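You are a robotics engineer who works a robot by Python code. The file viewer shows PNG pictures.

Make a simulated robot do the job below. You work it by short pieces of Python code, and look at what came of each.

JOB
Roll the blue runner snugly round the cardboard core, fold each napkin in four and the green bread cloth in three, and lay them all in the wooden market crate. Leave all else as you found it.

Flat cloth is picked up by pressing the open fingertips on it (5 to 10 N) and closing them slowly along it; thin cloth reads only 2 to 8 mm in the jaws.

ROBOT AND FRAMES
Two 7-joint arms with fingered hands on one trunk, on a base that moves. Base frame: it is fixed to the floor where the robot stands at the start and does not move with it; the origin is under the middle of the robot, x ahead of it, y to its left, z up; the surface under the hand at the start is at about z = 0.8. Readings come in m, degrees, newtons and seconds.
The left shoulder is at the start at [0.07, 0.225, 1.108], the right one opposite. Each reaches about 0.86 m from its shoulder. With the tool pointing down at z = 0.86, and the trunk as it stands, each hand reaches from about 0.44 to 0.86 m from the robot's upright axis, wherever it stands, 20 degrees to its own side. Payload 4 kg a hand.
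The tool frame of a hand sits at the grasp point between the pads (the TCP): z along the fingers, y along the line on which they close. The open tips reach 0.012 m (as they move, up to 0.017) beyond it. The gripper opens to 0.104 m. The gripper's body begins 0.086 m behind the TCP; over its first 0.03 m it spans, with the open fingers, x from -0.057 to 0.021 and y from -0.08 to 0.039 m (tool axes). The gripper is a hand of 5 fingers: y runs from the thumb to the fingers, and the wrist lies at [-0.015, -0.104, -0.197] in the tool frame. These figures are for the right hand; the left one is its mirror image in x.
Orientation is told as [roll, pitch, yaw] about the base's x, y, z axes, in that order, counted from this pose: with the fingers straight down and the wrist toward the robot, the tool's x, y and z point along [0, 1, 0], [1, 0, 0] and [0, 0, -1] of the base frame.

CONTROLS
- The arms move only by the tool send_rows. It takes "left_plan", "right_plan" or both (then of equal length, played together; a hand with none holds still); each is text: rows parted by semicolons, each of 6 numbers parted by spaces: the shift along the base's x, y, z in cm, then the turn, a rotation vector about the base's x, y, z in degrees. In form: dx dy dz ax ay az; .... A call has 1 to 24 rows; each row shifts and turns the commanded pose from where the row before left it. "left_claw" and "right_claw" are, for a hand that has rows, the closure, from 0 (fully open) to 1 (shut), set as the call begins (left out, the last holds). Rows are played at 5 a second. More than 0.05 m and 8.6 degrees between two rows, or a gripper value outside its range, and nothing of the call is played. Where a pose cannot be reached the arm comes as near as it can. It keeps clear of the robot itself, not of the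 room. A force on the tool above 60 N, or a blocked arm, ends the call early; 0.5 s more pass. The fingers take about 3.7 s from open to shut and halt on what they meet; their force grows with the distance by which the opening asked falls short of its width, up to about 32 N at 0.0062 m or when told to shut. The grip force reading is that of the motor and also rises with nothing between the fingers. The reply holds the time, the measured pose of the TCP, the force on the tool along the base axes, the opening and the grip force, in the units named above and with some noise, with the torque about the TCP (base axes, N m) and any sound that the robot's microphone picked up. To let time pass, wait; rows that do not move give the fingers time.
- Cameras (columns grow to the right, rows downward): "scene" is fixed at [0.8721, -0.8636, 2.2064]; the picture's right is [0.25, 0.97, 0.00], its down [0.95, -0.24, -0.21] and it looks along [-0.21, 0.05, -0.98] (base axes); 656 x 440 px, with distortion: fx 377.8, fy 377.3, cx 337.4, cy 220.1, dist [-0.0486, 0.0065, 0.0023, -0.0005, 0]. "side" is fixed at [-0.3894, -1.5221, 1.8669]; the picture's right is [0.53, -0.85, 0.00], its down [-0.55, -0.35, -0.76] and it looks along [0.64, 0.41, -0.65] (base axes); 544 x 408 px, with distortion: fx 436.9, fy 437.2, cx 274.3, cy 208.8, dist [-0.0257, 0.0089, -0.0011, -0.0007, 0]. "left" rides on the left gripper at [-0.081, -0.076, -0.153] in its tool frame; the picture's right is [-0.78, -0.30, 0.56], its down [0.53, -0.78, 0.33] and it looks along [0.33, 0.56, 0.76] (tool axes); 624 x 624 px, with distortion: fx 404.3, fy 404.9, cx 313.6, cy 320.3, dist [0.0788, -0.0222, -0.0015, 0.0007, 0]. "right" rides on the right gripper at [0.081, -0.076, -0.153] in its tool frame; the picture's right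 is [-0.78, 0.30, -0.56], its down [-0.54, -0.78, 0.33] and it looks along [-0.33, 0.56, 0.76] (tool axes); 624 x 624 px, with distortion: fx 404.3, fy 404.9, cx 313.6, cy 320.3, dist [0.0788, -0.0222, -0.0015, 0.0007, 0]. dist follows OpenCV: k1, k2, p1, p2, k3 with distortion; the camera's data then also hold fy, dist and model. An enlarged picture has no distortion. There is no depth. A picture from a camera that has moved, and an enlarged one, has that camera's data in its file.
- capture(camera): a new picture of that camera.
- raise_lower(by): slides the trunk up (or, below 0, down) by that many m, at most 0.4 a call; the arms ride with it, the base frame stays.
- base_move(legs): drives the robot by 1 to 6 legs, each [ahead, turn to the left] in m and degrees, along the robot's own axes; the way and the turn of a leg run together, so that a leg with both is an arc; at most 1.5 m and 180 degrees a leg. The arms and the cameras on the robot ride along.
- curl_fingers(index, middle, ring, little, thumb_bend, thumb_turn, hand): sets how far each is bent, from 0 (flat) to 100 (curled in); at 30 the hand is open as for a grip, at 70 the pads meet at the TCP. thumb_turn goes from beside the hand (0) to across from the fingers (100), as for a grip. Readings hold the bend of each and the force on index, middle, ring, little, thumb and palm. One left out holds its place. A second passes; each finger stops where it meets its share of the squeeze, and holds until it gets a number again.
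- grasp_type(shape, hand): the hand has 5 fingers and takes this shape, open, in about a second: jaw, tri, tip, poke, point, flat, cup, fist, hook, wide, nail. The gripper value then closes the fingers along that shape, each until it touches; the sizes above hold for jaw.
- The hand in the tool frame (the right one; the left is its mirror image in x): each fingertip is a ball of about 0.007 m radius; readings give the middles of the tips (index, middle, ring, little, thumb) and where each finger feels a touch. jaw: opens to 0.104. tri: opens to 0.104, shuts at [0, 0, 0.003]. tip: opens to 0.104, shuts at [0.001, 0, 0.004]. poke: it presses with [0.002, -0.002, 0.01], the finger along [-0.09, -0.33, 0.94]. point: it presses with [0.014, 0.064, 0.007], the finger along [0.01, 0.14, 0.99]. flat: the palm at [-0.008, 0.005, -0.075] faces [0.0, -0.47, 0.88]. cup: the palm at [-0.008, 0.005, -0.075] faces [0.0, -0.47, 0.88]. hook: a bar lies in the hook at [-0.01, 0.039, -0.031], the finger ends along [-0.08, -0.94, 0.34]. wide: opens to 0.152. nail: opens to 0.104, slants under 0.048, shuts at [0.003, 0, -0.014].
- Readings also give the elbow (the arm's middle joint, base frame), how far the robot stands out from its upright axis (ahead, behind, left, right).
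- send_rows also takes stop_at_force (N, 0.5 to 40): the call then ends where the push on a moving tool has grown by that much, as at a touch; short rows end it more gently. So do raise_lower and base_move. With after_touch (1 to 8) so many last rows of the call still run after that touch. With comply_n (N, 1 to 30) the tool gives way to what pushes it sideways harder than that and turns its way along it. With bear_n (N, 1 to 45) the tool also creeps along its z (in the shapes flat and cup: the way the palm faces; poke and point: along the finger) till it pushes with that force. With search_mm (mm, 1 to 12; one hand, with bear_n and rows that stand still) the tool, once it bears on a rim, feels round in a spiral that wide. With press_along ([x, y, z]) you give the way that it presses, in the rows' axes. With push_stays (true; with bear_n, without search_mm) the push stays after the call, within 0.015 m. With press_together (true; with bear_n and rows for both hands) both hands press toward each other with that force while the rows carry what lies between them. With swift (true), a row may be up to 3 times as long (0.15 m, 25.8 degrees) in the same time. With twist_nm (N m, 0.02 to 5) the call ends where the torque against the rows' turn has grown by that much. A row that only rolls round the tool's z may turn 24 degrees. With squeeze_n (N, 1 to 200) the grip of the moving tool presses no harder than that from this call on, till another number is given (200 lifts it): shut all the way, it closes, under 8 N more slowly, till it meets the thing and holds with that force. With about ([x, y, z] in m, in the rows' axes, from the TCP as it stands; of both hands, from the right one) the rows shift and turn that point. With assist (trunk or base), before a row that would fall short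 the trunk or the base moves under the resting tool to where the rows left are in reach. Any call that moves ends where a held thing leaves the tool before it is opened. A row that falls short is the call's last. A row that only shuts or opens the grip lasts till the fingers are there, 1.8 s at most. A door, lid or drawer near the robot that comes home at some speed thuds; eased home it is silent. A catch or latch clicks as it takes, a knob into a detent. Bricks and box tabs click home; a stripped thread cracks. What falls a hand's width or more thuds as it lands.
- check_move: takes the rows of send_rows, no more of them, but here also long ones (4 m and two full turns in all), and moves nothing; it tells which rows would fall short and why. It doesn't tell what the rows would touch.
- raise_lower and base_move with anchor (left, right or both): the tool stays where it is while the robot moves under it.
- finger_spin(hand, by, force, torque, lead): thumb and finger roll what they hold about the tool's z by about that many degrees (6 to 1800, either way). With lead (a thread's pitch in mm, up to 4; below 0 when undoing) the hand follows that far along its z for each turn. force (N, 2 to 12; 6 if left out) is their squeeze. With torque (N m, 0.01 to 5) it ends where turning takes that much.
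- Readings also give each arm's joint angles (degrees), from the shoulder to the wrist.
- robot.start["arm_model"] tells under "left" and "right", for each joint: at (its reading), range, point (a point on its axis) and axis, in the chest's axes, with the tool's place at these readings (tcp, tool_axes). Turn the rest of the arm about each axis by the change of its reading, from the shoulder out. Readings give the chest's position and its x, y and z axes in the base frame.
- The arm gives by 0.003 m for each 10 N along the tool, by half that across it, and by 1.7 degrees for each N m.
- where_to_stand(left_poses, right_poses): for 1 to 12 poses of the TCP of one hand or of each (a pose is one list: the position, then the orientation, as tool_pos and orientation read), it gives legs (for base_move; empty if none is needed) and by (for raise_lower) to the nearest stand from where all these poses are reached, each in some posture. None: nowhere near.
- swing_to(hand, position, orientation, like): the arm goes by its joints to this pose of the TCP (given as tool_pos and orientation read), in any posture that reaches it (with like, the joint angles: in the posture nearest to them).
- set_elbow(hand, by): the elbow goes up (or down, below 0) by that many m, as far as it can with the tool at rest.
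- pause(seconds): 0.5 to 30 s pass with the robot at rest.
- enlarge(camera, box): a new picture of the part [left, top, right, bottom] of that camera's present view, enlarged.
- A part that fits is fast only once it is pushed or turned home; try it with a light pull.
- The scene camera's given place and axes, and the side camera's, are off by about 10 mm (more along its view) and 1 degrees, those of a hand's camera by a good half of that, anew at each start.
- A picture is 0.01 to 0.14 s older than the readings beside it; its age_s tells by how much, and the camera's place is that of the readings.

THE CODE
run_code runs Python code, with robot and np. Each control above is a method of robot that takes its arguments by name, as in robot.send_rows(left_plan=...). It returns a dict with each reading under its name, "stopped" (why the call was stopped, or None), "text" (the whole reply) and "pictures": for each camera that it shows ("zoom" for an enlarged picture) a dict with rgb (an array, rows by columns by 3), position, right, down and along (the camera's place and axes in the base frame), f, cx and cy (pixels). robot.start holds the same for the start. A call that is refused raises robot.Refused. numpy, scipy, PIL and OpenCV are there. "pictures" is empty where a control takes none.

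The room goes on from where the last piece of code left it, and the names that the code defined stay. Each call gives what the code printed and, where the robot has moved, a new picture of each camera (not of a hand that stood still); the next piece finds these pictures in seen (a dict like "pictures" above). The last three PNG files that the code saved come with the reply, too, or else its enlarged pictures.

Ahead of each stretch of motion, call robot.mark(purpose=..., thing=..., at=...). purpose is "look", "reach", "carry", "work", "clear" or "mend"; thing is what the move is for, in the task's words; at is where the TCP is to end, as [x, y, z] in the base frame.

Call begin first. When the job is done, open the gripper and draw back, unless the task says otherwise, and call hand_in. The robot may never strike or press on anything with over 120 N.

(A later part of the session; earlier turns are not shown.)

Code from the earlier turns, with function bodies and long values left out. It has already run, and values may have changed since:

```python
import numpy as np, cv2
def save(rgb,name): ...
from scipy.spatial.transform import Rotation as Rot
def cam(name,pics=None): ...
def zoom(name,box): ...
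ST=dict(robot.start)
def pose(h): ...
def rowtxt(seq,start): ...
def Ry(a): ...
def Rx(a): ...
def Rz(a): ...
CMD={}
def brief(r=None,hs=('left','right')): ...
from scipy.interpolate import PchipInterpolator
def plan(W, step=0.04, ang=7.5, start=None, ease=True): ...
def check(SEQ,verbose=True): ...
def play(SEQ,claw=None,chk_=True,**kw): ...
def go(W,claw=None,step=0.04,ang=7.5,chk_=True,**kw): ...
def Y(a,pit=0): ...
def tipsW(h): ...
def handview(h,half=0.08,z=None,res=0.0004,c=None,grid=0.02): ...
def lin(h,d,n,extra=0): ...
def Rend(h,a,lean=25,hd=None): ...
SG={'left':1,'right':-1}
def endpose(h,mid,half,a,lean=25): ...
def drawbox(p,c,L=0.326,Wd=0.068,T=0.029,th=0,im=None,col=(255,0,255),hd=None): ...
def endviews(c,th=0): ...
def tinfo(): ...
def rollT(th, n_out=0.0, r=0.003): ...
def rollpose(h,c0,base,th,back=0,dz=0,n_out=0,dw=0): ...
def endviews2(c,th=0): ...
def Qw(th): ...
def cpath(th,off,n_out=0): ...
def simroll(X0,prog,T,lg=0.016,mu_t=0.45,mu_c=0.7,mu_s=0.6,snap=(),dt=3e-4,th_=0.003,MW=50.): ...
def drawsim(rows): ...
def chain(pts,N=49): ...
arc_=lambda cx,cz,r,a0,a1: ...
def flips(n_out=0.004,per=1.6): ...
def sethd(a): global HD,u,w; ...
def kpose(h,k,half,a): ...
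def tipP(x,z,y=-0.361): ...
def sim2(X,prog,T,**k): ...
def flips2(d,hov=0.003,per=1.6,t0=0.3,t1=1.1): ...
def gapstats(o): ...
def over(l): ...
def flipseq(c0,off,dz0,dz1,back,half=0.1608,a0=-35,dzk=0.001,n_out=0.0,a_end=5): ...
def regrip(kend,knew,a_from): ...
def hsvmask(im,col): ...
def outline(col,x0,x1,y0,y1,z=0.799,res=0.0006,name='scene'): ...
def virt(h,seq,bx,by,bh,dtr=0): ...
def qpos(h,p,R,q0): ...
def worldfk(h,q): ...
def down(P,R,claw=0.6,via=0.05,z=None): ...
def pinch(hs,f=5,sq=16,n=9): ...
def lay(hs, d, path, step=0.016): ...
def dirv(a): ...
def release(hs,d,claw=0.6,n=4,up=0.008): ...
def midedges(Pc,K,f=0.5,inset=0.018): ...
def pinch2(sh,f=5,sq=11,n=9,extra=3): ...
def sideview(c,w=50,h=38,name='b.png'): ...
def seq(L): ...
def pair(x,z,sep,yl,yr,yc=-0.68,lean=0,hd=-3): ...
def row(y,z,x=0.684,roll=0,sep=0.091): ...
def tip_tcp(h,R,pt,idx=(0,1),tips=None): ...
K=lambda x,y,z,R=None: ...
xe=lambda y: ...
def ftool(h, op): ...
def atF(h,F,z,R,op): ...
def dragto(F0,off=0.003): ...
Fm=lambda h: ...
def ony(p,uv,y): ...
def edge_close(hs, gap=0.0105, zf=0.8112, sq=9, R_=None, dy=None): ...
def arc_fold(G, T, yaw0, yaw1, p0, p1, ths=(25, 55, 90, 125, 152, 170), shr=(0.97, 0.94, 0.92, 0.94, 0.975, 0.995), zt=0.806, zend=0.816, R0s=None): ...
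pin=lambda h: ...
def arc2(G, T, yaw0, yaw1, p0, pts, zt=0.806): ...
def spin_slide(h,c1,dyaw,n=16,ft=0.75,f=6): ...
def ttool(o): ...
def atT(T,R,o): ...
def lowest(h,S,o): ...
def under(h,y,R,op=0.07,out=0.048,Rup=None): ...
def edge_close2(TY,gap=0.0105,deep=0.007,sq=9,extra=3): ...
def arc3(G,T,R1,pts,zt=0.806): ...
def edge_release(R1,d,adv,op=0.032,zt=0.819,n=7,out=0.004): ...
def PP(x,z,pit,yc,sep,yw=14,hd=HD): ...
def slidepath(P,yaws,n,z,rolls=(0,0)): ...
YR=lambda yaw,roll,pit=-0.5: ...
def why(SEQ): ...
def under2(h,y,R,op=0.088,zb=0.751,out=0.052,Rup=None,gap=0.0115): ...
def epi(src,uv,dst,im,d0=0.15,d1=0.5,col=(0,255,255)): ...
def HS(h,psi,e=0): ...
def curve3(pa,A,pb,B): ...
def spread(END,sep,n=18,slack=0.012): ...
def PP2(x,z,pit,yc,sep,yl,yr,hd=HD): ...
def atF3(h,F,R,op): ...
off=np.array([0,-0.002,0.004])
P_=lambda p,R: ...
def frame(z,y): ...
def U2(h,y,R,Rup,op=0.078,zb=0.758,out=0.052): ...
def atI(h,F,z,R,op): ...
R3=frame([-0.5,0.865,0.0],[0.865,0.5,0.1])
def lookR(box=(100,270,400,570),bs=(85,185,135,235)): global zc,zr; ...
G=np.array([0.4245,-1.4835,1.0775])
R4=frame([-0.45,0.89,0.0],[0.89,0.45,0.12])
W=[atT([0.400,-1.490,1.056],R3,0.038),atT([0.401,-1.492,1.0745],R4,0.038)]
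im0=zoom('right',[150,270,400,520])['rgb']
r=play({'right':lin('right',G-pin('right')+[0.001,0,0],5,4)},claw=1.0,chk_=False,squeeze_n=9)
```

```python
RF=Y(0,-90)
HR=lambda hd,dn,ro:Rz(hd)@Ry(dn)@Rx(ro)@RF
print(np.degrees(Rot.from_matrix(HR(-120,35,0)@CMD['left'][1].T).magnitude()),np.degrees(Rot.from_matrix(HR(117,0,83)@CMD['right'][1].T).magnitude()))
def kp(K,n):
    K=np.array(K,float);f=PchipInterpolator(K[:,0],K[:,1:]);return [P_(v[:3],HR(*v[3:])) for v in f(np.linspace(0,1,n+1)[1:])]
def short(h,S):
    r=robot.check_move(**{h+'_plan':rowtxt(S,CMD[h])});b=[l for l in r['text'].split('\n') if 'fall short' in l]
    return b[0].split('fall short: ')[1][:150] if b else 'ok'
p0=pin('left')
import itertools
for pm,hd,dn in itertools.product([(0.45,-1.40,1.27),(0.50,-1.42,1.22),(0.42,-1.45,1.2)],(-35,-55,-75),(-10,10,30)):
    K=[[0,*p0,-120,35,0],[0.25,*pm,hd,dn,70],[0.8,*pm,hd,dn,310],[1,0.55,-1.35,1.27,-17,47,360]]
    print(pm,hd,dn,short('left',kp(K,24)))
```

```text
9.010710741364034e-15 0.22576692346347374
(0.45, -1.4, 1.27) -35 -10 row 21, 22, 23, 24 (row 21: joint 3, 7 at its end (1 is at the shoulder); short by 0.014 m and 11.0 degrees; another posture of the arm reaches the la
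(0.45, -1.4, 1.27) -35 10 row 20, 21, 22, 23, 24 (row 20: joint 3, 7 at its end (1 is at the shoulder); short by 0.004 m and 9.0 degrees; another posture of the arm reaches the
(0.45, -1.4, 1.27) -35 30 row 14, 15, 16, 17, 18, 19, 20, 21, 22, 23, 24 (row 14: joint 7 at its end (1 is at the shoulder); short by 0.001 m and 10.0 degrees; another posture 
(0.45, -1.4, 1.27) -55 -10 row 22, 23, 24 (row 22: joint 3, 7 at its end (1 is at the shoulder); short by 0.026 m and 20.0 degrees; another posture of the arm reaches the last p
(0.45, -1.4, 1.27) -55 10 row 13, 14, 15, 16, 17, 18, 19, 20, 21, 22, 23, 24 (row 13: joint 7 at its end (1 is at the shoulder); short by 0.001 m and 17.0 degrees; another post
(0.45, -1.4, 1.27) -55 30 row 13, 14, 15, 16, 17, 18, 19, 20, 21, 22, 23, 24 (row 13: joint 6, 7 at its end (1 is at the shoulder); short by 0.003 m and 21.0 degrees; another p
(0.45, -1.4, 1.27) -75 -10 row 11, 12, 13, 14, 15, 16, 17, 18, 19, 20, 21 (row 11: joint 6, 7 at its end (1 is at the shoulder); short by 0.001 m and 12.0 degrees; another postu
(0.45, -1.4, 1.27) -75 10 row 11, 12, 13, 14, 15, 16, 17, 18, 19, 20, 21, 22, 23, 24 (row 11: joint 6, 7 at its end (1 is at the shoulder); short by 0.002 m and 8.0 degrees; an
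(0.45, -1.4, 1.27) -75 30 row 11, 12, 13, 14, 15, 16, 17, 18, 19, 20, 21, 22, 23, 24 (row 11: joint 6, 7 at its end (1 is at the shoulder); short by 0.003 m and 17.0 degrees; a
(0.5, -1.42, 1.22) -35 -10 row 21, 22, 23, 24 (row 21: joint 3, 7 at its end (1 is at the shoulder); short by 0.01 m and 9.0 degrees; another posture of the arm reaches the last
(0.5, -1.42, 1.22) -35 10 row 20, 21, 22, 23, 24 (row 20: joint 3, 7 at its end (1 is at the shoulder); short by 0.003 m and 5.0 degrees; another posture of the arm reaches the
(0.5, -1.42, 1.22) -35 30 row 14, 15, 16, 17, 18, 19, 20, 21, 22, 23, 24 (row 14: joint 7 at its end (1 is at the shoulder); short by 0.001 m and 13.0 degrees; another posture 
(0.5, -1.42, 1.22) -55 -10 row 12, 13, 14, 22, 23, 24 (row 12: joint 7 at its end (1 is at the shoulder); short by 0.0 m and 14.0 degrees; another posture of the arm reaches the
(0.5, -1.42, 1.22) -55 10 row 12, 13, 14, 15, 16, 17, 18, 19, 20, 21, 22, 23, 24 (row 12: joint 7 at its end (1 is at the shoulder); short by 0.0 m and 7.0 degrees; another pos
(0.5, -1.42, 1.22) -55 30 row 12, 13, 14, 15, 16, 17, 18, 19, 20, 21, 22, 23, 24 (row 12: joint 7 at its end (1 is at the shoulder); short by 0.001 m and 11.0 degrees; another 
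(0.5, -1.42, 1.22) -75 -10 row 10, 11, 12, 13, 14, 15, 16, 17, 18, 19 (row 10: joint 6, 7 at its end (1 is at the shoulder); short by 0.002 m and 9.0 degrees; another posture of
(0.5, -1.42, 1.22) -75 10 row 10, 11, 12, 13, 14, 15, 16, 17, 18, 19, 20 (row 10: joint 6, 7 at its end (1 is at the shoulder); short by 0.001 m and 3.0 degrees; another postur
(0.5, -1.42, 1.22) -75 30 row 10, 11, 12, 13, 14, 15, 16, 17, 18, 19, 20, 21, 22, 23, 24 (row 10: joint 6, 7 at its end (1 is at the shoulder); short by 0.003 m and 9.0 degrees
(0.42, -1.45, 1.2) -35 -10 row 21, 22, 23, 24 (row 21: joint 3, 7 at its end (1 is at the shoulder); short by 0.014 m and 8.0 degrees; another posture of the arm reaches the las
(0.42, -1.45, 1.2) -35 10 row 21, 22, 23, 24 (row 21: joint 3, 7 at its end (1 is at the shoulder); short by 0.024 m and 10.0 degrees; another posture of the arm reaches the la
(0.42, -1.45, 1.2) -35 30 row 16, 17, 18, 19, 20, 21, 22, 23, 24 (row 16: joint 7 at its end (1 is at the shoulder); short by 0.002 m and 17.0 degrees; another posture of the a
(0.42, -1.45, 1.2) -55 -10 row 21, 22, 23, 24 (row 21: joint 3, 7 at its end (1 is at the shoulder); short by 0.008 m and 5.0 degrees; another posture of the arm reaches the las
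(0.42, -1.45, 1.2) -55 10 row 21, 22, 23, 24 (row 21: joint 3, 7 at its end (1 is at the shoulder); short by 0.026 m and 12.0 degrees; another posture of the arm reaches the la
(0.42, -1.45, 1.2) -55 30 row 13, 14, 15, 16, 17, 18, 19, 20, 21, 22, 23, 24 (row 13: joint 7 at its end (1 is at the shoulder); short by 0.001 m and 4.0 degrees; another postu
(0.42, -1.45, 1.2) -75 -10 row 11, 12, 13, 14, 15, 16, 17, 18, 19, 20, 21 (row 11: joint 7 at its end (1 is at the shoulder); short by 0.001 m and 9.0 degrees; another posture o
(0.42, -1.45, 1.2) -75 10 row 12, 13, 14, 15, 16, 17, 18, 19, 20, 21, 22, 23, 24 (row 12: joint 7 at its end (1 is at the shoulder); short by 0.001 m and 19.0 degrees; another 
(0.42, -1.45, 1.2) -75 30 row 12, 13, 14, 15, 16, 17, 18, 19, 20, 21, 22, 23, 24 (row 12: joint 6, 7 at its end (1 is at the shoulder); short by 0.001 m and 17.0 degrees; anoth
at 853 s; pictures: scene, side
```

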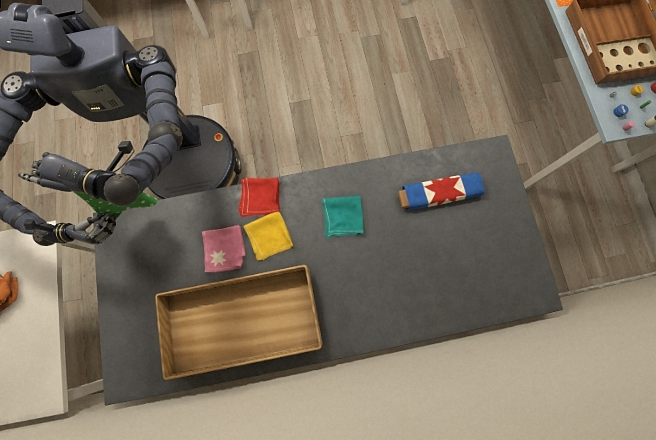

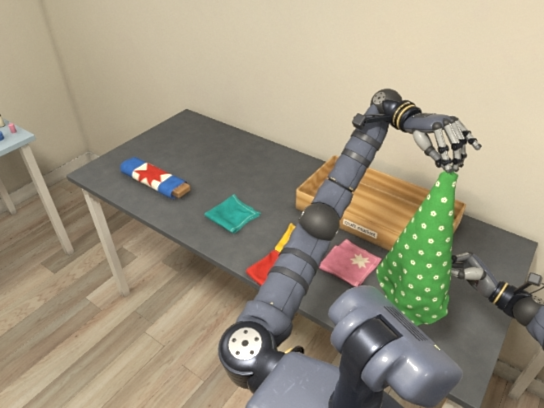

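```python
from scipy.optimize import least_squares
AM=robot.start['arm_model']
def FK(h,q,full=False):
    m=AM[h];R=np.eye(3);t=np.zeros(3);pts=[]
    for i in range(7):
        a=np.array(m['axis'][i]);c=np.array(m['point'][i]);pts.append(R@c+t)
        Ri=Rot.from_rotvec(a/np.linalg.norm(a)*np.radians(q[i]-m['at'][i])).as_matrix()
        t=R@(c-Ri@c)+t;R=R@Ri
    A=np.array(ST['chest axes']).T;cp=np.array(ST['chest position'])
    p=A@(R@np.array(m['tcp'])+t)+cp;Rt=A@R@np.array(m['tool_axes']).T
    return (p,Rt,[A@x+cp for x in pts]) if full else (p,Rt)
for h in SG:
    p,R,pts=FK(h,ST[h+'_joint angles'],True);print(p-pose(h)[0],np.degrees(Rot.from_matrix(R@pose(h)[1].T).magnitude()),pts[3],[ST[k] for k in ST if 'elbow' in k and h in k])
def IK(h,P,q0,w=0.002,qref=None):
    lo,hi=np.array(AM[h]['range']).T;qref=q0 if qref is None else qref
    def f(q):
        p,R=FK(h,q);return np.r_[(p-P[0])*100,Rot.from_matrix(R@P[1].T).as_rotvec()*20,w*(q-qref)]
    s=least_squares(f,np.clip(q0,lo+0.1,hi-0.1),bounds=(lo,hi));return s.x,np.linalg.norm(s.fun[:6])
for (x,z,pit) in ((0.64,1.26,-43),(0.5,1.05,-43),(0.36,0.95,-43),(0.42,0.9,-10),(0.48,0.82,16)):
    for yw in (-17,-30,-45):
        P=P_((x,-1.345,z),Y(yw,pit));q,e=IK('left',P,np.array([60,40,-60,90,-126,60,-126.]),0.01)
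        print(x,z,pit,yw,q.round(),round(e,2),FK('left',q,True)[2][3].round(2))
```

```text
[-0.0003  0.0001 -0.0001] 0.06083236868720794 [ 0.2824 -1.2218  1.2013] [[0.282, -1.222, 1.202]]
[-0.0002  0.0004  0.0002] 0.046682061212498696 [ 0.1908 -1.9034  1.1034] [[0.191, -1.904, 1.103]]
0.64 1.26 -43 -17 [  94.   33.  -56.   77. -133.   55. -150.] 0.02 [ 0.26 -1.1   1.15]
0.64 1.26 -43 -30 [  94.   34.  -53.   71. -111.   48. -172.] 0.07 [ 0.25 -1.09  1.15]
0.64 1.26 -43 -45 [ 106.   41.  -79.   74.  -91.   32. -172.] 4.19 [ 0.22 -1.06  1.2 ]
0.5 1.05 -43 -17 [  59.   52.  -51.  123. -162.   58. -123.] 0.03 [ 0.17 -1.01  1.02]
0.5 1.05 -43 -30 [  59.   57.  -51.  119. -145.   39. -136.] 0.02 [ 0.15 -0.99  1.03]
0.5 1.05 -43 -45 [  66.   62.  -59.  110. -105.   23. -172.] 0.13 [ 0.14 -0.97  1.06]
0.36 0.95 -43 -17 [  -1.   17.   -5.  144. -164.   59. -172.] 1.8 [-0.02 -1.15  0.8 ]
0.36 0.95 -43 -30 [   5.   52.  -17.  143. -164.   43. -142.] 0.08 [ 0.01 -0.99  0.92]
0.36 0.95 -43 -45 [  25.   75.  -40.  135. -160.   15. -128.] 0.09 [ 0.04 -0.93  1.04]
0.42 0.9 -10 -17 [  61.   52.  -63.  124. -141.   73. -125.] 0.02 [ 0.17 -1.01  1.02]
0.42 0.9 -10 -30 [  61.   55.  -63.  121. -131.   62. -141.] 0.01 [ 0.16 -1.    1.03]
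0.42 0.9 -10 -45 [  60.   57.  -61.  116. -114.   54. -165.] 0.02 [ 0.15 -0.99  1.03]
0.48 0.82 16 -17 [  67.   35.  -69.   87. -121.   78. -145.] 0.01 [ 0.23 -1.09  1.02]
0.48 0.82 16 -30 [  67.   35.  -69.   85. -116.   76. -160.] 0.02 [ 0.23 -1.09  1.02]
0.48 0.82 16 -45 [  84.   37.  -95.   84.  -97.   60. -172.] 0.43 [ 0.25 -1.08  1.09]
at 853 s; pictures: none, as the robot has not moved
```

```python
def wrist_path(h,K,n,w=0.003):
    # K rows: s, pinch xyz, q5,q6,q7, q3ref
    K=np.array(K,float);f=PchipInterpolator(K[:,0],K[:,1:]);q=np.array(ST[h+'_joint angles'],float);out=[];Q=[]
    lo,hi=np.array(AM[h]['range']).T
    for v in f(np.linspace(0,1,n+1)[1:]):
        def g(x):
            p,R=FK(h,np.r_[x,v[3:6]]);return np.r_[(p+R@off-v[:3])*100,0.05*(x[2]-v[6])]
        x=least_squares(g,q[:4],bounds=(lo[:4],hi[:4])).x;q=np.r_[x,v[3:6]];out.append(FK(h,q));Q.append(q)
    return out,np.array(Q)
pe=(0.56,-1.35,1.27)
qe,e=IK('left',P_(pe,Y(-25,-43)),np.array([60,40,-50,90,-126,60,-126.]),0.01);print(qe.round(),e)
for name,K in dict(
 A=[[0,*p0,133,-101,-43,-22],[0.28,0.45,-1.42,1.33,60,-50,-100,-35],[0.5,0.50,-1.39,1.29,-30,-30,-135,-45],[0.72,0.53,-1.37,1.27,-110,-25,-150,-50],[1,*pe,*qe[4:],qe[2]]],
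 B=[[0,*p0,133,-101,-43,-22],[0.3,0.45,-1.42,1.33,70,-50,-100,-35],[0.55,0.50,-1.39,1.29,-10,0,-130,-45],[0.78,0.53,-1.37,1.27,-80,35,-145,-50],[1,*pe,*qe[4:],qe[2]]],
 C=[[0,*p0,133,-101,-43,-22],[0.3,0.45,-1.42,1.33,110,-25,-110,-35],[0.45,0.48,-1.40,1.31,80,25,-130,-40],[0.72,0.53,-1.37,1.27,-30,45,-145,-50],[1,*pe,*qe[4:],qe[2]]]).items():
    S,Q=wrist_path('left',K,24);print(name,short('left',S))
    print(' z head/down',[(int(np.degrees(np.arctan2(R[1,2],R[0,2]))),int(-np.degrees(np.arcsin(R[2,2])))) for p,R in S[1::2]])
    print(' total turn',sum(np.degrees(Rot.from_matrix(a[1]@b[1].T).magnitude()) for a,b in zip(S,[CMD['left']]+S[:-1])))
```

```text
[  90.   39.  -46.   93. -126.   62. -153.] 0.015599877099034187
A ok
 z head/down [(-63, 35), (-31, 10), (-20, -17), (-20, -40), (-37, -58), (-68, -54), (-74, -35), (-65, -17), (-58, -8), (-50, 5), (-37, 24), (-24, 46)]
 total turn 423.7080835985475
B ok
 z head/down [(-71, 38), (-37, 18), (-24, -6), (-21, -29), (-26, -51), (-61, -62), (-92, -44), (-93, -13), (-83, 14), (-67, 34), (-45, 44), (-24, 46)]
 total turn 386.1493168057747
C ok
 z head/down [(-83, 29), (-56, 14), (-39, -5), (-25, -26), (3, -43), (30, -58), (-131, -85), (-115, -40), (-104, -3), (-90, 26), (-61, 46), (-24, 46)]
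 total turn 421.93704481957525
at 853 s; pictures: scene, side
```

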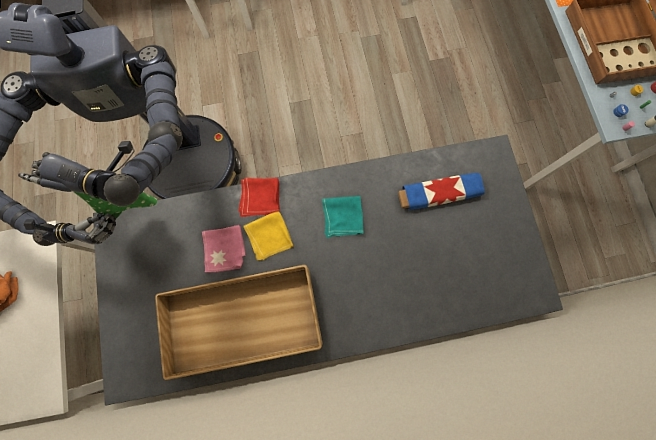

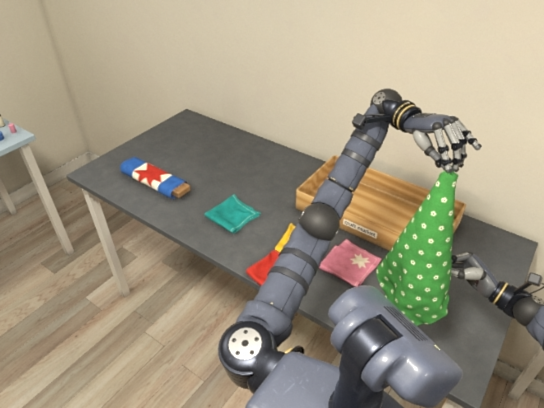

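```python
res=[]
for pm,hd,dn in itertools.product([(0.50,-1.39,1.22),(0.50,-1.39,1.15)],(-35,-45,-55,-65),(-15,-5,5)):
    K=[[0,*p0,-120,35,0],[0.2,*(np.array(pm)*0.7+p0*0.3),hd-8,dn+12,70],[0.45,*pm,hd,dn,185],[0.72,*pm,hd,dn,315],[0.83,*pm,hd,dn+8,357],[0.92,0.53,-1.37,1.25,hd*0.7-7,28,360],[1,*pe,-25,47,360]]
    print(pm,hd,dn,short('left',kp(K,24))[:90])
```

```text
(0.5, -1.39, 1.22) -35 -15 row 19, 20, 21, 22, 23, 24 (row 19: joint 3, 7 at its end (1 is at the shoulder); short by
(0.5, -1.39, 1.22) -35 -5 row 18, 19, 20, 21, 22, 23, 24 (row 18: joint 3, 7 at its end (1 is at the shoulder); shor
(0.5, -1.39, 1.22) -35 5 row 18, 19, 20, 21, 22, 23, 24 (row 18: joint 3, 7 at its end (1 is at the shoulder); shor
(0.5, -1.39, 1.22) -45 -15 row 19, 20, 21, 22, 23, 24 (row 19: joint 3, 7 at its end (1 is at the shoulder); short by
(0.5, -1.39, 1.22) -45 -5 row 19, 20, 21, 22, 23, 24 (row 19: joint 3, 7 at its end (1 is at the shoulder); short by
(0.5, -1.39, 1.22) -45 5 row 18, 19, 20, 21, 22, 23, 24 (row 18: joint 3, 7 at its end (1 is at the shoulder); shor
(0.5, -1.39, 1.22) -55 -15 row 10, 11, 12, 13, 14, 15, 16, 17, 24 (row 10: joint 7 at its end (1 is at the shoulder);
(0.5, -1.39, 1.22) -55 -5 row 10, 11, 12, 13, 14, 15, 16, 17, 24 (row 10: joint 7 at its end (1 is at the shoulder);
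(0.5, -1.39, 1.22) -55 5 row 11, 12, 13, 14, 15, 16, 17, 18, 19, 20, 24 (row 11: joint 7 at its end (1 is at the sh
(0.5, -1.39, 1.22) -65 -15 row 9, 10, 11, 12, 13, 14, 15, 16, 17, 18 (row 9: joint 7 at its end (1 is at the shoulder
(0.5, -1.39, 1.22) -65 -5 row 9, 10, 11, 12, 13, 14, 15, 16, 17, 18 (row 9: joint 7 at its end (1 is at the shoulder
(0.5, -1.39, 1.22) -65 5 row 10, 11, 12, 13, 14, 15, 16, 17, 18 (row 10: joint 6, 7 at its end (1 is at the shoulde
(0.5, -1.39, 1.15) -35 -15 row 19, 20, 21, 22, 23, 24 (row 19: joint 3, 7 at its end (1 is at the shoulder); short by
(0.5, -1.39, 1.15) -35 -5 row 18, 19, 20, 21, 22, 23, 24 (row 18: joint 3, 7 at its end (1 is at the shoulder); shor
(0.5, -1.39, 1.15) -35 5 row 18, 19, 20, 21, 22, 23, 24 (row 18: joint 3, 7 at its end (1 is at the shoulder); shor
(0.5, -1.39, 1.15) -45 -15 row 19, 20, 21, 22, 23, 24 (row 19: joint 3, 7 at its end (1 is at the shoulder); short by
(0.5, -1.39, 1.15) -45 -5 row 19, 20, 21, 22, 23, 24 (row 19: joint 3, 7 at its end (1 is at the shoulder); short by
(0.5, -1.39, 1.15) -45 5 row 18, 19, 20, 21, 22, 23, 24 (row 18: joint 3, 7 at its end (1 is at the shoulder); shor
(0.5, -1.39, 1.15) -55 -15 row 9, 10, 11, 12, 13, 14, 15 (row 9: joint 7 at its end (1 is at the shoulder); short by 
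(0.5, -1.39, 1.15) -55 -5 row 10, 11, 12, 13, 14, 15, 16, 17, 24 (row 10: joint 7 at its end (1 is at the shoulder);
(0.5, -1.39, 1.15) -55 5 row 10, 11, 12, 13, 14, 15, 16, 17, 18, 24 (row 10: joint 7 at its end (1 is at the should
(0.5, -1.39, 1.15) -65 -15 row 9, 10, 11, 12, 13, 14, 15, 16, 17 (row 9: joint 7 at its end (1 is at the shoulder); s
(0.5, -1.39, 1.15) -65 -5 row 9, 10, 11, 12, 13, 14, 15, 16, 17, 18 (row 9: joint 7 at its end (1 is at the shoulder
(0.5, -1.39, 1.15) -65 5 row 9, 10, 11, 12, 13, 14, 15, 16, 17, 18 (row 9: joint 6, 7 at its end (1 is at the shoul
at 853 s; pictures: scene, side
```

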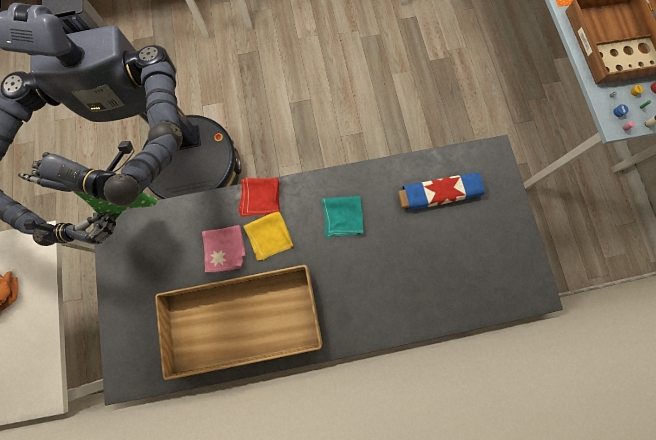

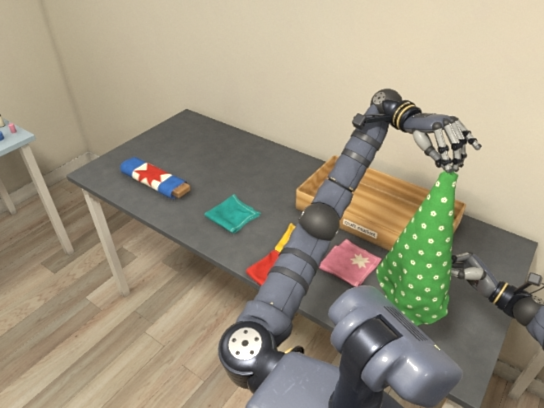

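```python
KA=[[0,*p0,133,-101,-43,-22],[0.28,0.45,-1.42,1.33,60,-50,-100,-35],[0.5,0.50,-1.39,1.29,-30,-30,-135,-45],[0.72,0.53,-1.37,1.27,-110,-25,-150,-50],[1,*pe,*qe[4:],qe[2]]]
SA,Q=wrist_path('left',KA,24)
E=np.array([Rot.from_matrix(R@RF.T).as_euler('ZYX',degrees=True) for p,R in SA]);E[:,2]=np.degrees(np.unwrap(np.radians(E[:,2])));print(E.round().T)
for up in (-5,-12,-20,-30):
  for h1,h2 in ((-25,-65),(-30,-70),(-20,-55)):
    pm=np.array((0.50,-1.39,1.24))
    K=[[0,*p0,-120,35,0],[0.2,*(pm*0.6+p0*0.4),h1-10,12,55],[0.35,*pm,h1,up*0.7,130],[0.5,*pm,(h1+h2)/2,up,205],[0.65,*pm,h2,up,280],[0.8,*pm,h2+7,-8,345],[0.9,0.53,-1.37,1.255,-45,15,358],[1,*pe,-25,47,360]]
    print(up,h1,h2,short('left',kp(K,24))[:90])
```

```text
[[-91. -63. -43. -31. -24. -21. -19. -20. -25. -37. -55. -68. -74. -74. -71. -66. -62. -59. -55. -51. -45. -38. -31. -25.]
 [ 40.  35.  24.  10.  -4. -17. -29. -41. -51. -59. -60. -55. -46. -36. -26. -18. -13.  -9.  -2.   6.  15.  25.  35.  47.]
 [ 25.  52.  74.  90. 102. 113. 124. 138. 156. 184. 219. 249. 273. 294. 313. 329. 339. 344. 349. 353. 356. 359. 361. 360.]]
-5 -25 -65 row 23, 24 (row 23: joint 3, 7 at its end (1 is at the shoulder); short by 0.015 m and 15.
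-5 -30 -70 row 23, 24 (row 23: joint 3, 7 at its end (1 is at the shoulder); short by 0.014 m and 16.
-5 -20 -55 row 20, 21, 23, 24 (row 20: joint 3, 7 at its end (1 is at the shoulder); short by 0.001 m
-12 -25 -65 row 23, 24 (row 23: joint 3, 7 at its end (1 is at the shoulder); short by 0.015 m and 15.
-12 -30 -70 ok
-12 -20 -55 row 20, 21, 23, 24 (row 20: joint 3, 7 at its end (1 is at the shoulder); short by 0.002 m
-20 -25 -65 ok
-20 -30 -70 ok
-20 -20 -55 row 20, 21, 23, 24 (row 20: joint 3, 7 at its end (1 is at the shoulder); short by 0.002 m
-30 -25 -65 ok
-30 -30 -70 ok
-30 -20 -55 row 20, 21, 23, 24 (row 20: joint 3, 7 at its end (1 is at the shoulder); short by 0.002 m
at 853 s; pictures: scene, side
```

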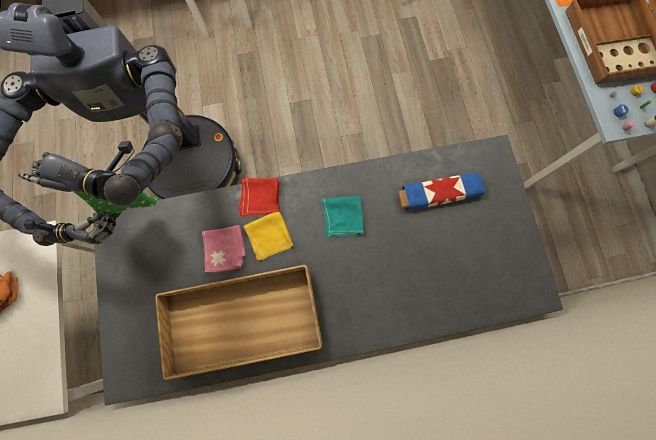

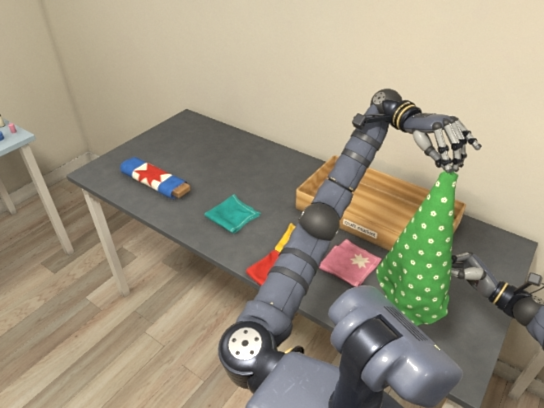

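```python
pm=np.array((0.50,-1.40,1.28));pe=(0.55,-1.352,1.29);up,h1,h2=-18,-29,-70
KL=[[0,*p0,-120,35,0],[0.2,*(pm*0.6+p0*0.4),h1-10,12,55],[0.35,*pm,h1,up*0.7,130],[0.5,*pm,(h1+h2)/2,up,205],[0.65,*pm,h2,up,280],[0.8,*pm,h2+7,-10,345],[0.9,0.53,-1.375,1.285,-45,14,358],[1,*pe,-25,47,360]]
pr0=pin('right')
KR=[[0,*pr0,117,0,83],[0.1,0.47,-1.52,1.14,106,0,82],[0.2,0.51,-1.575,1.21,95,0,80],[0.35,0.54,-1.63,1.27,82,3,72],[0.65,0.545,-1.64,1.28,58,15,45],[0.85,0.54,-1.645,1.285,35,32,18],[1,0.532,-1.645,1.29,18,47,0]]
WL,WR=kp(KL,24),kp(KR,24)
print([round(float(np.linalg.norm(a[0]-b[0])),3) for a,b in zip(WL,WR)])
print(short('left',WL),short('right',WR))
SS=plan({'left':WL,'right':WR},ang=8.0,step=0.03);N=len(SS['left']);print(N,check(SS))
```

```text
[0.277, 0.247, 0.222, 0.208, 0.205, 0.211, 0.224, 0.237, 0.241, 0.244, 0.246, 0.248, 0.249, 0.25, 0.251, 0.252, 0.253, 0.254, 0.254, 0.258, 0.268, 0.277, 0.286, 0.294]
ok ok
58 True
at 853 s; pictures: scene, side
```

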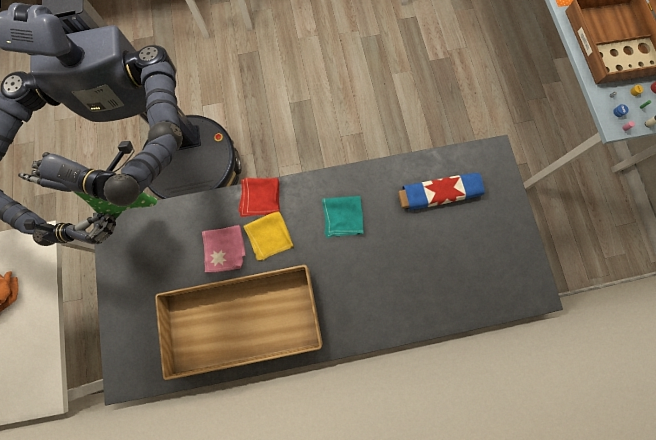

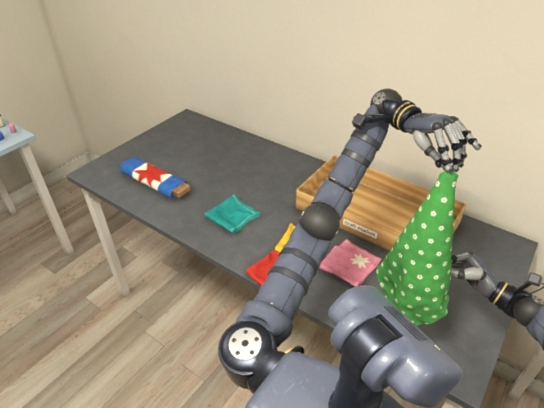

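```python
robot.mark(purpose='work',thing='green bread cloth',at=list(pe))
r=play({h:SS[h][:24] for h in SS},chk_=False);brief(r);print(ST['left_joint angles'])
save(zoom('side',[340,110,544,330])['rgb'],'a.png')
```

```text
Traceback (most recent call last):
  File "code278", line 2, in <module>
    r=play({h:SS[h][:24] for h in SS},chk_=False);brief(r);print(ST['left_joint angles'])
  File "code12", line 36, in play
    r=upd(robot.send_rows(**a,**kw))
          ~~~~~~~~~~~~~~~^^^^^^^^^^
Refused: row 4 steps farther than a row can; nothing moved
at 853 s; pictures: scene, side
```

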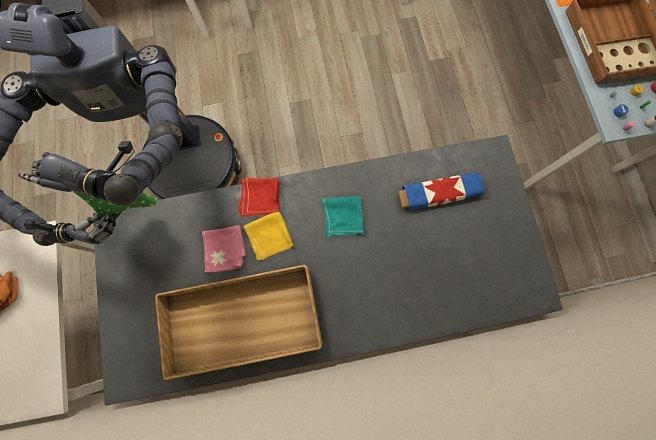

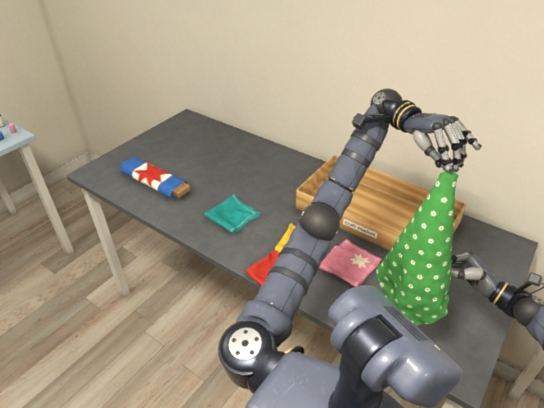

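```python
SS=plan({'left':WL,'right':WR},ang=7.3,step=0.03);N=len(SS['left'])
mx=max(np.degrees(Rot.from_matrix(a[1]@b[1].T).magnitude()) for a,b in zip(SS['left'],[CMD['left']]+SS['left'][:-1]));print(N,mx)
assert mx<8.55
robot.mark(purpose='work',thing='green bread cloth',at=list(pe))
r=play({h:SS[h][:24] for h in SS},chk_=False);brief(r);print(ST['left_joint angles'])
save(zoom('side',[340,110,544,330])['rgb'],'a.png')
```

```text
63 7.986026822345295
l pos [0.4946, -1.3979, 1.2762] ori [108.4, 42.7, -106.2] F [2.2, -2.8, 3.4] open 0.0 grip 8.5 ff [0.0, 0.0, 0.0, 0.1, 0.0, 0.0]
r pos [0.5412, -1.6352, 1.2722] ori [86.6, -18.5, -7.8] F [1.9, 1.4, 4.3] open 0.0 grip 8.8 ff [0.0, 0.1, 0.0, 0.1, 0.0, 0.0]
   left joints allow a turn about the tool's z of : [190.0, -230.0]
   right joints allow a turn about the tool's z of : [20.0, -80.0]
[76.9, 38.5, -33.2, 104.5, 80.7, -62.9, -127.4]
at 858 s; pictures: scene, right, left, side, a.png
```

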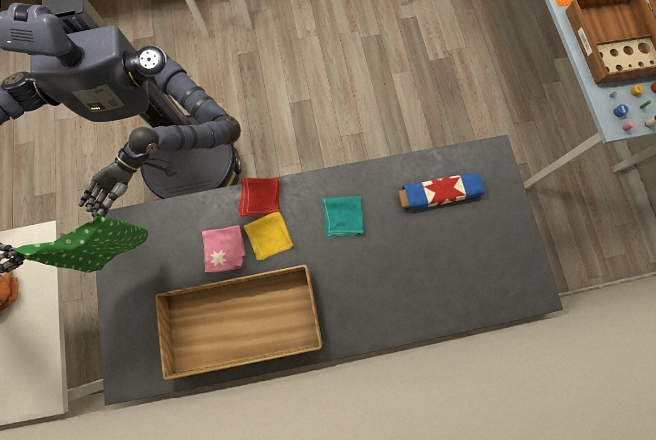

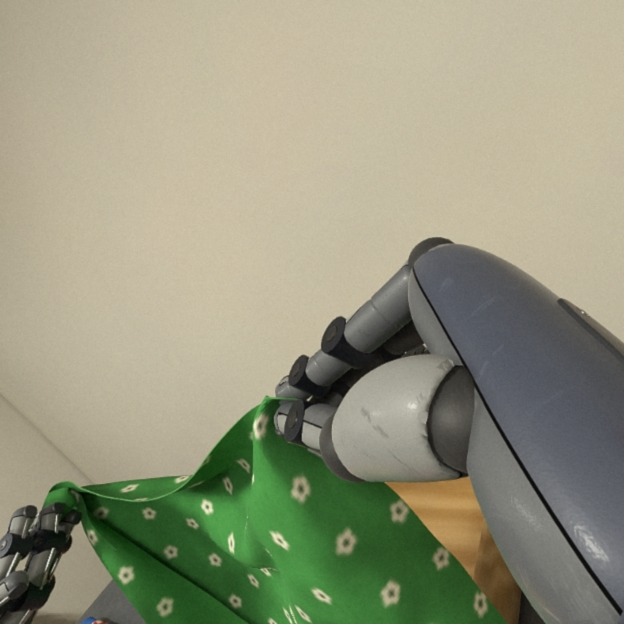

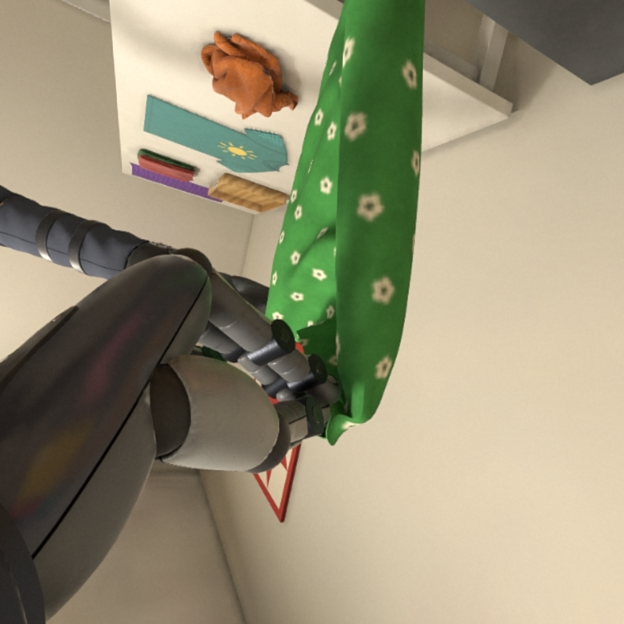

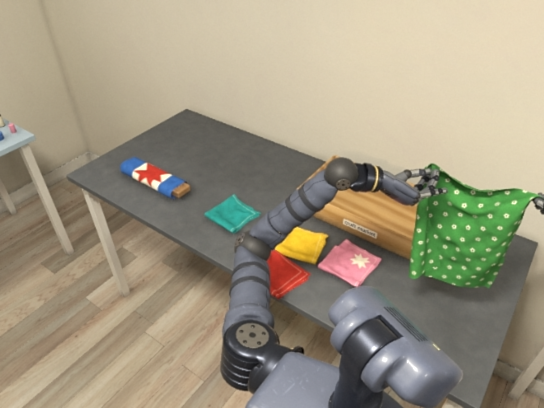

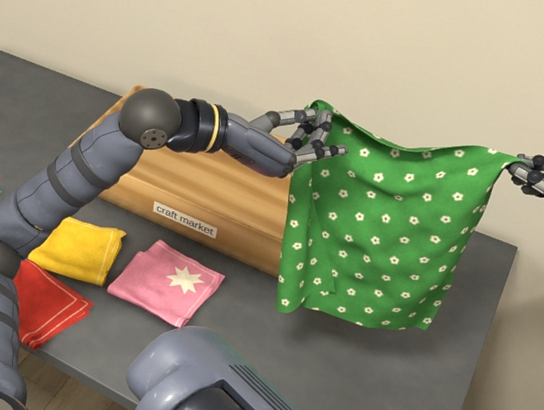

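```python
save(zoom('left',[250,310,420,480])['rgb'],'a.png')
save(zoom('right',[10,450,150,590])['rgb'],'b.png')
a=zoom('side',[405,150,470,215])['rgb'];b=zoom('scene',[70,190,135,255])['rgb']
save(np.hstack([cv2.resize(a,(int(a.shape[1]*500/a.shape[0]),500)),cv2.resize(b,(int(b.shape[1]*500/b.shape[0]),500))]),'c.png')
```

```text
at 862 s; pictures: a.png, b.png, c.png
```

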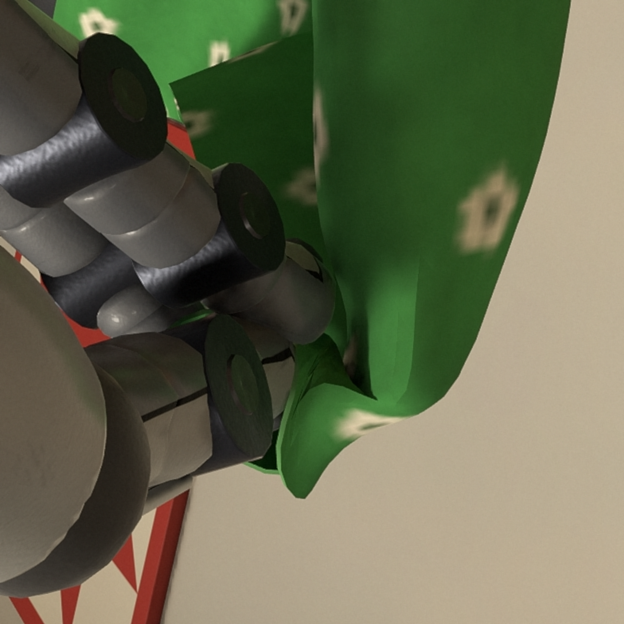

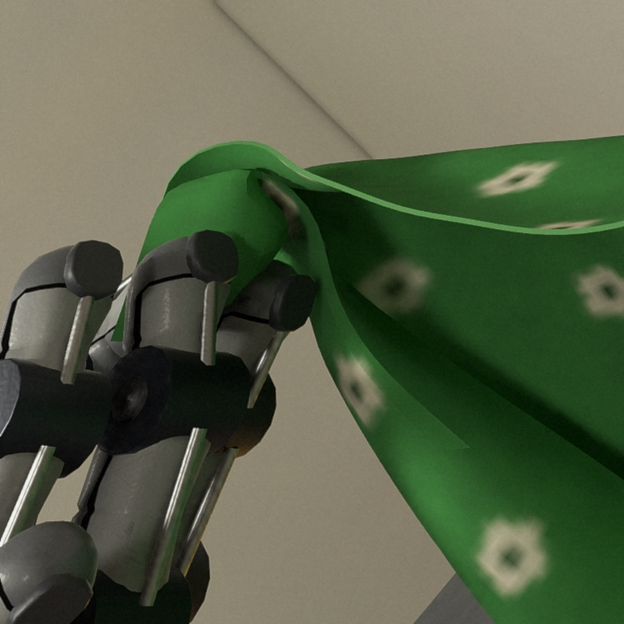

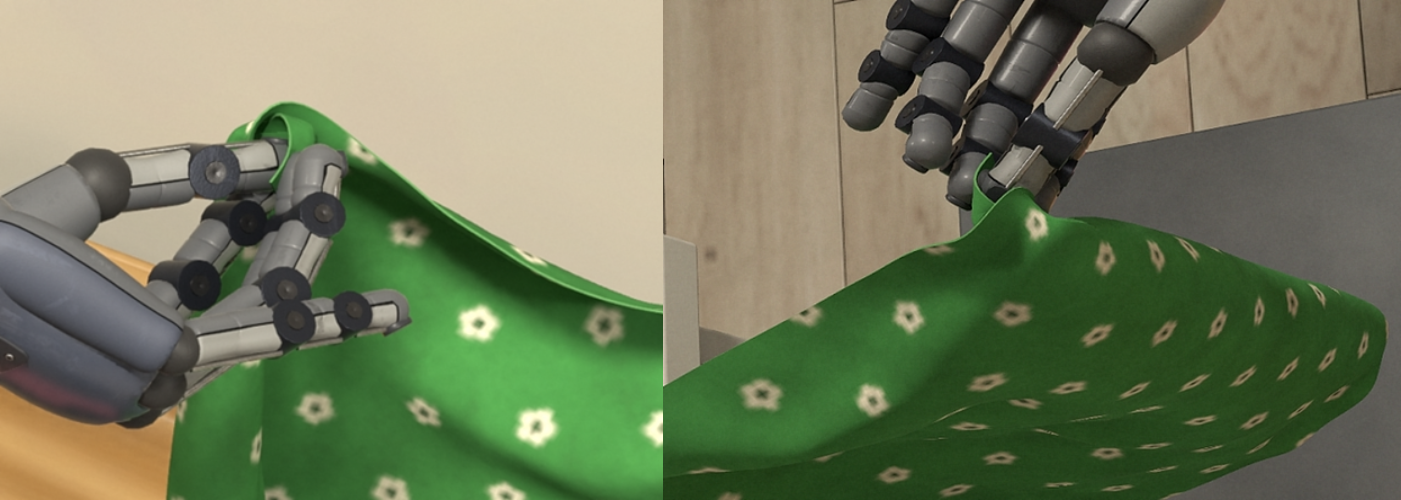

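```python
r=play({h:SS[h][24:] for h in SS},chk_=True);brief(r);print(ST['left_joint angles'],ST['right_joint angles'],pin('left'),pin('right'))
save(zoom('side',[340,110,544,330])['rgb'],'a.png')
save(zoom('scene',[0,180,190,300])['rgb'],'b.png')
```

```text
l pos [0.5474, -1.3498, 1.2926] ori [0.0, -42.4, -24.5] F [1.7, -0.5, 0.9] open 0.0 grip 8.8 ff [0.0, 0.0, 0.0, 0.0, 0.1, 0.0]
r pos [0.5312, -1.6461, 1.2957] ori [0.0, -42.9, 18.1] F [-0.5, -0.2, 2.0] open 0.0 grip 9.3 ff [0.0, 0.1, 0.0, 0.1, 0.0, 0.0]
   left joints allow a turn about the tool's z of : [10.0, -150.0]
   right joints allow a turn about the tool's z of : [150.0, 0.0]
[92.1, 38.2, -45.3, 93.0, -124.9, 65.4, -152.7] [157.5, 29.1, -146.6, 92.2, 80.9, -9.4, 64.1] [ 0.5485 -1.3503  1.2883] [ 0.5324 -1.6457  1.2914]
at 875 s; pictures: scene, right, left, side, a.png, b.png
```

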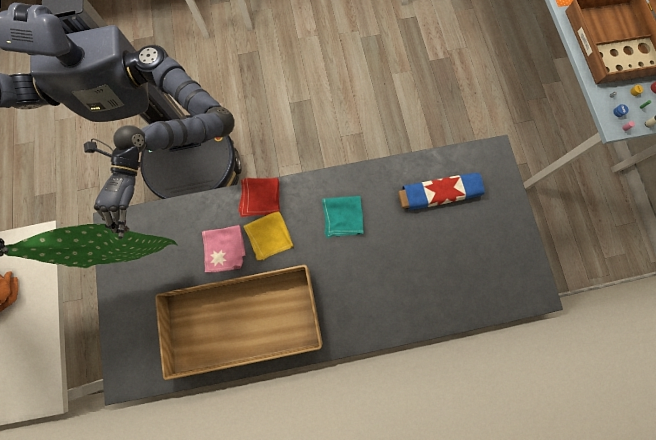

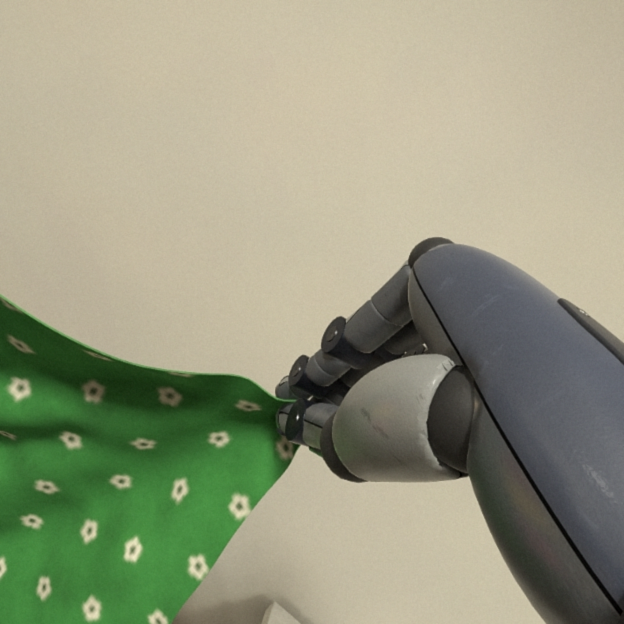

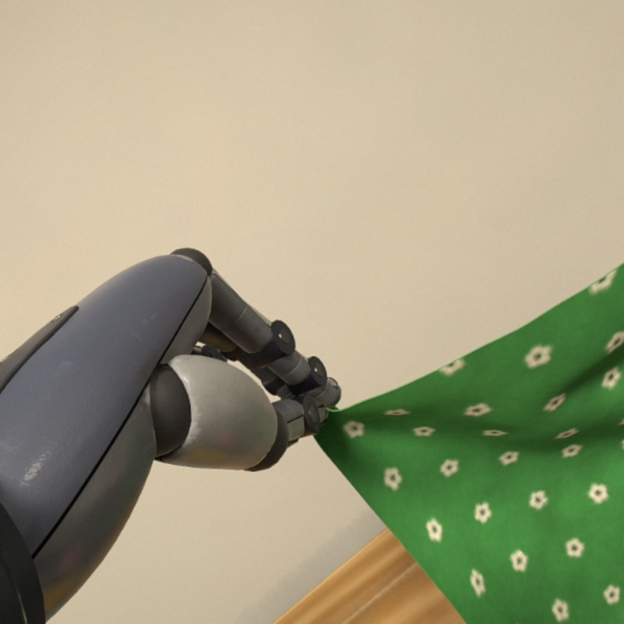

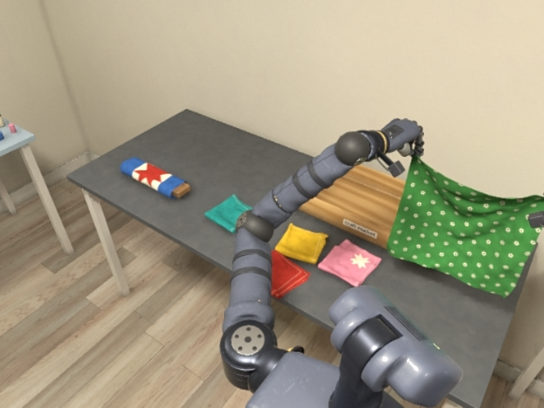

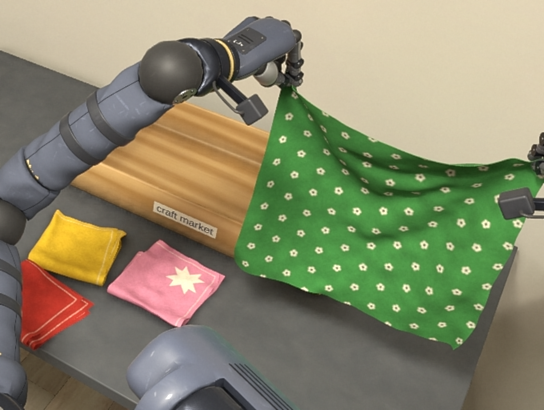

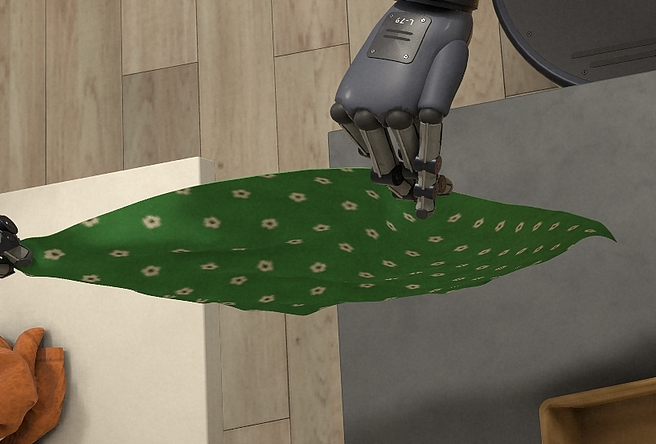

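```python
qs=zoom('side',[375,140,544,310]);qc=zoom('scene',[0,205,190,285]);pl=cam('left');pr=cam('right')
save(cv2.resize(qs['rgb'],None,fx=1.8,fy=1.8,interpolation=cv2.INTER_CUBIC),'a.png')
save(cv2.resize(qc['rgb'],None,fx=1.6,fy=1.6,interpolation=cv2.INTER_CUBIC),'b.png')
a=zoom('left',[260,350,400,490])['rgb'];b=zoom('right',[220,350,360,490])['rgb'];save(np.hstack([a,b]),'c.png')
print(ST['left_fingertips'],ST['right_fingertips'])
```

```text
[[-0.0056, 0.0001, 0.0027], [0.0115, 0.0045, 0.0066], [0.0275, -0.0009, 0.0017], [0.0436, 0.0439, -0.0125], [0.0039, -0.0038, 0.0019]] [[0.0053, 0.0024, 0.0043], [-0.0109, -0.0001, 0.0044], [-0.0273, -0.0004, 0.0], [-0.043, 0.002, -0.0117], [-0.0003, -0.0087, 0.0044]]
at 875 s; pictures: a.png, b.png, c.png
```

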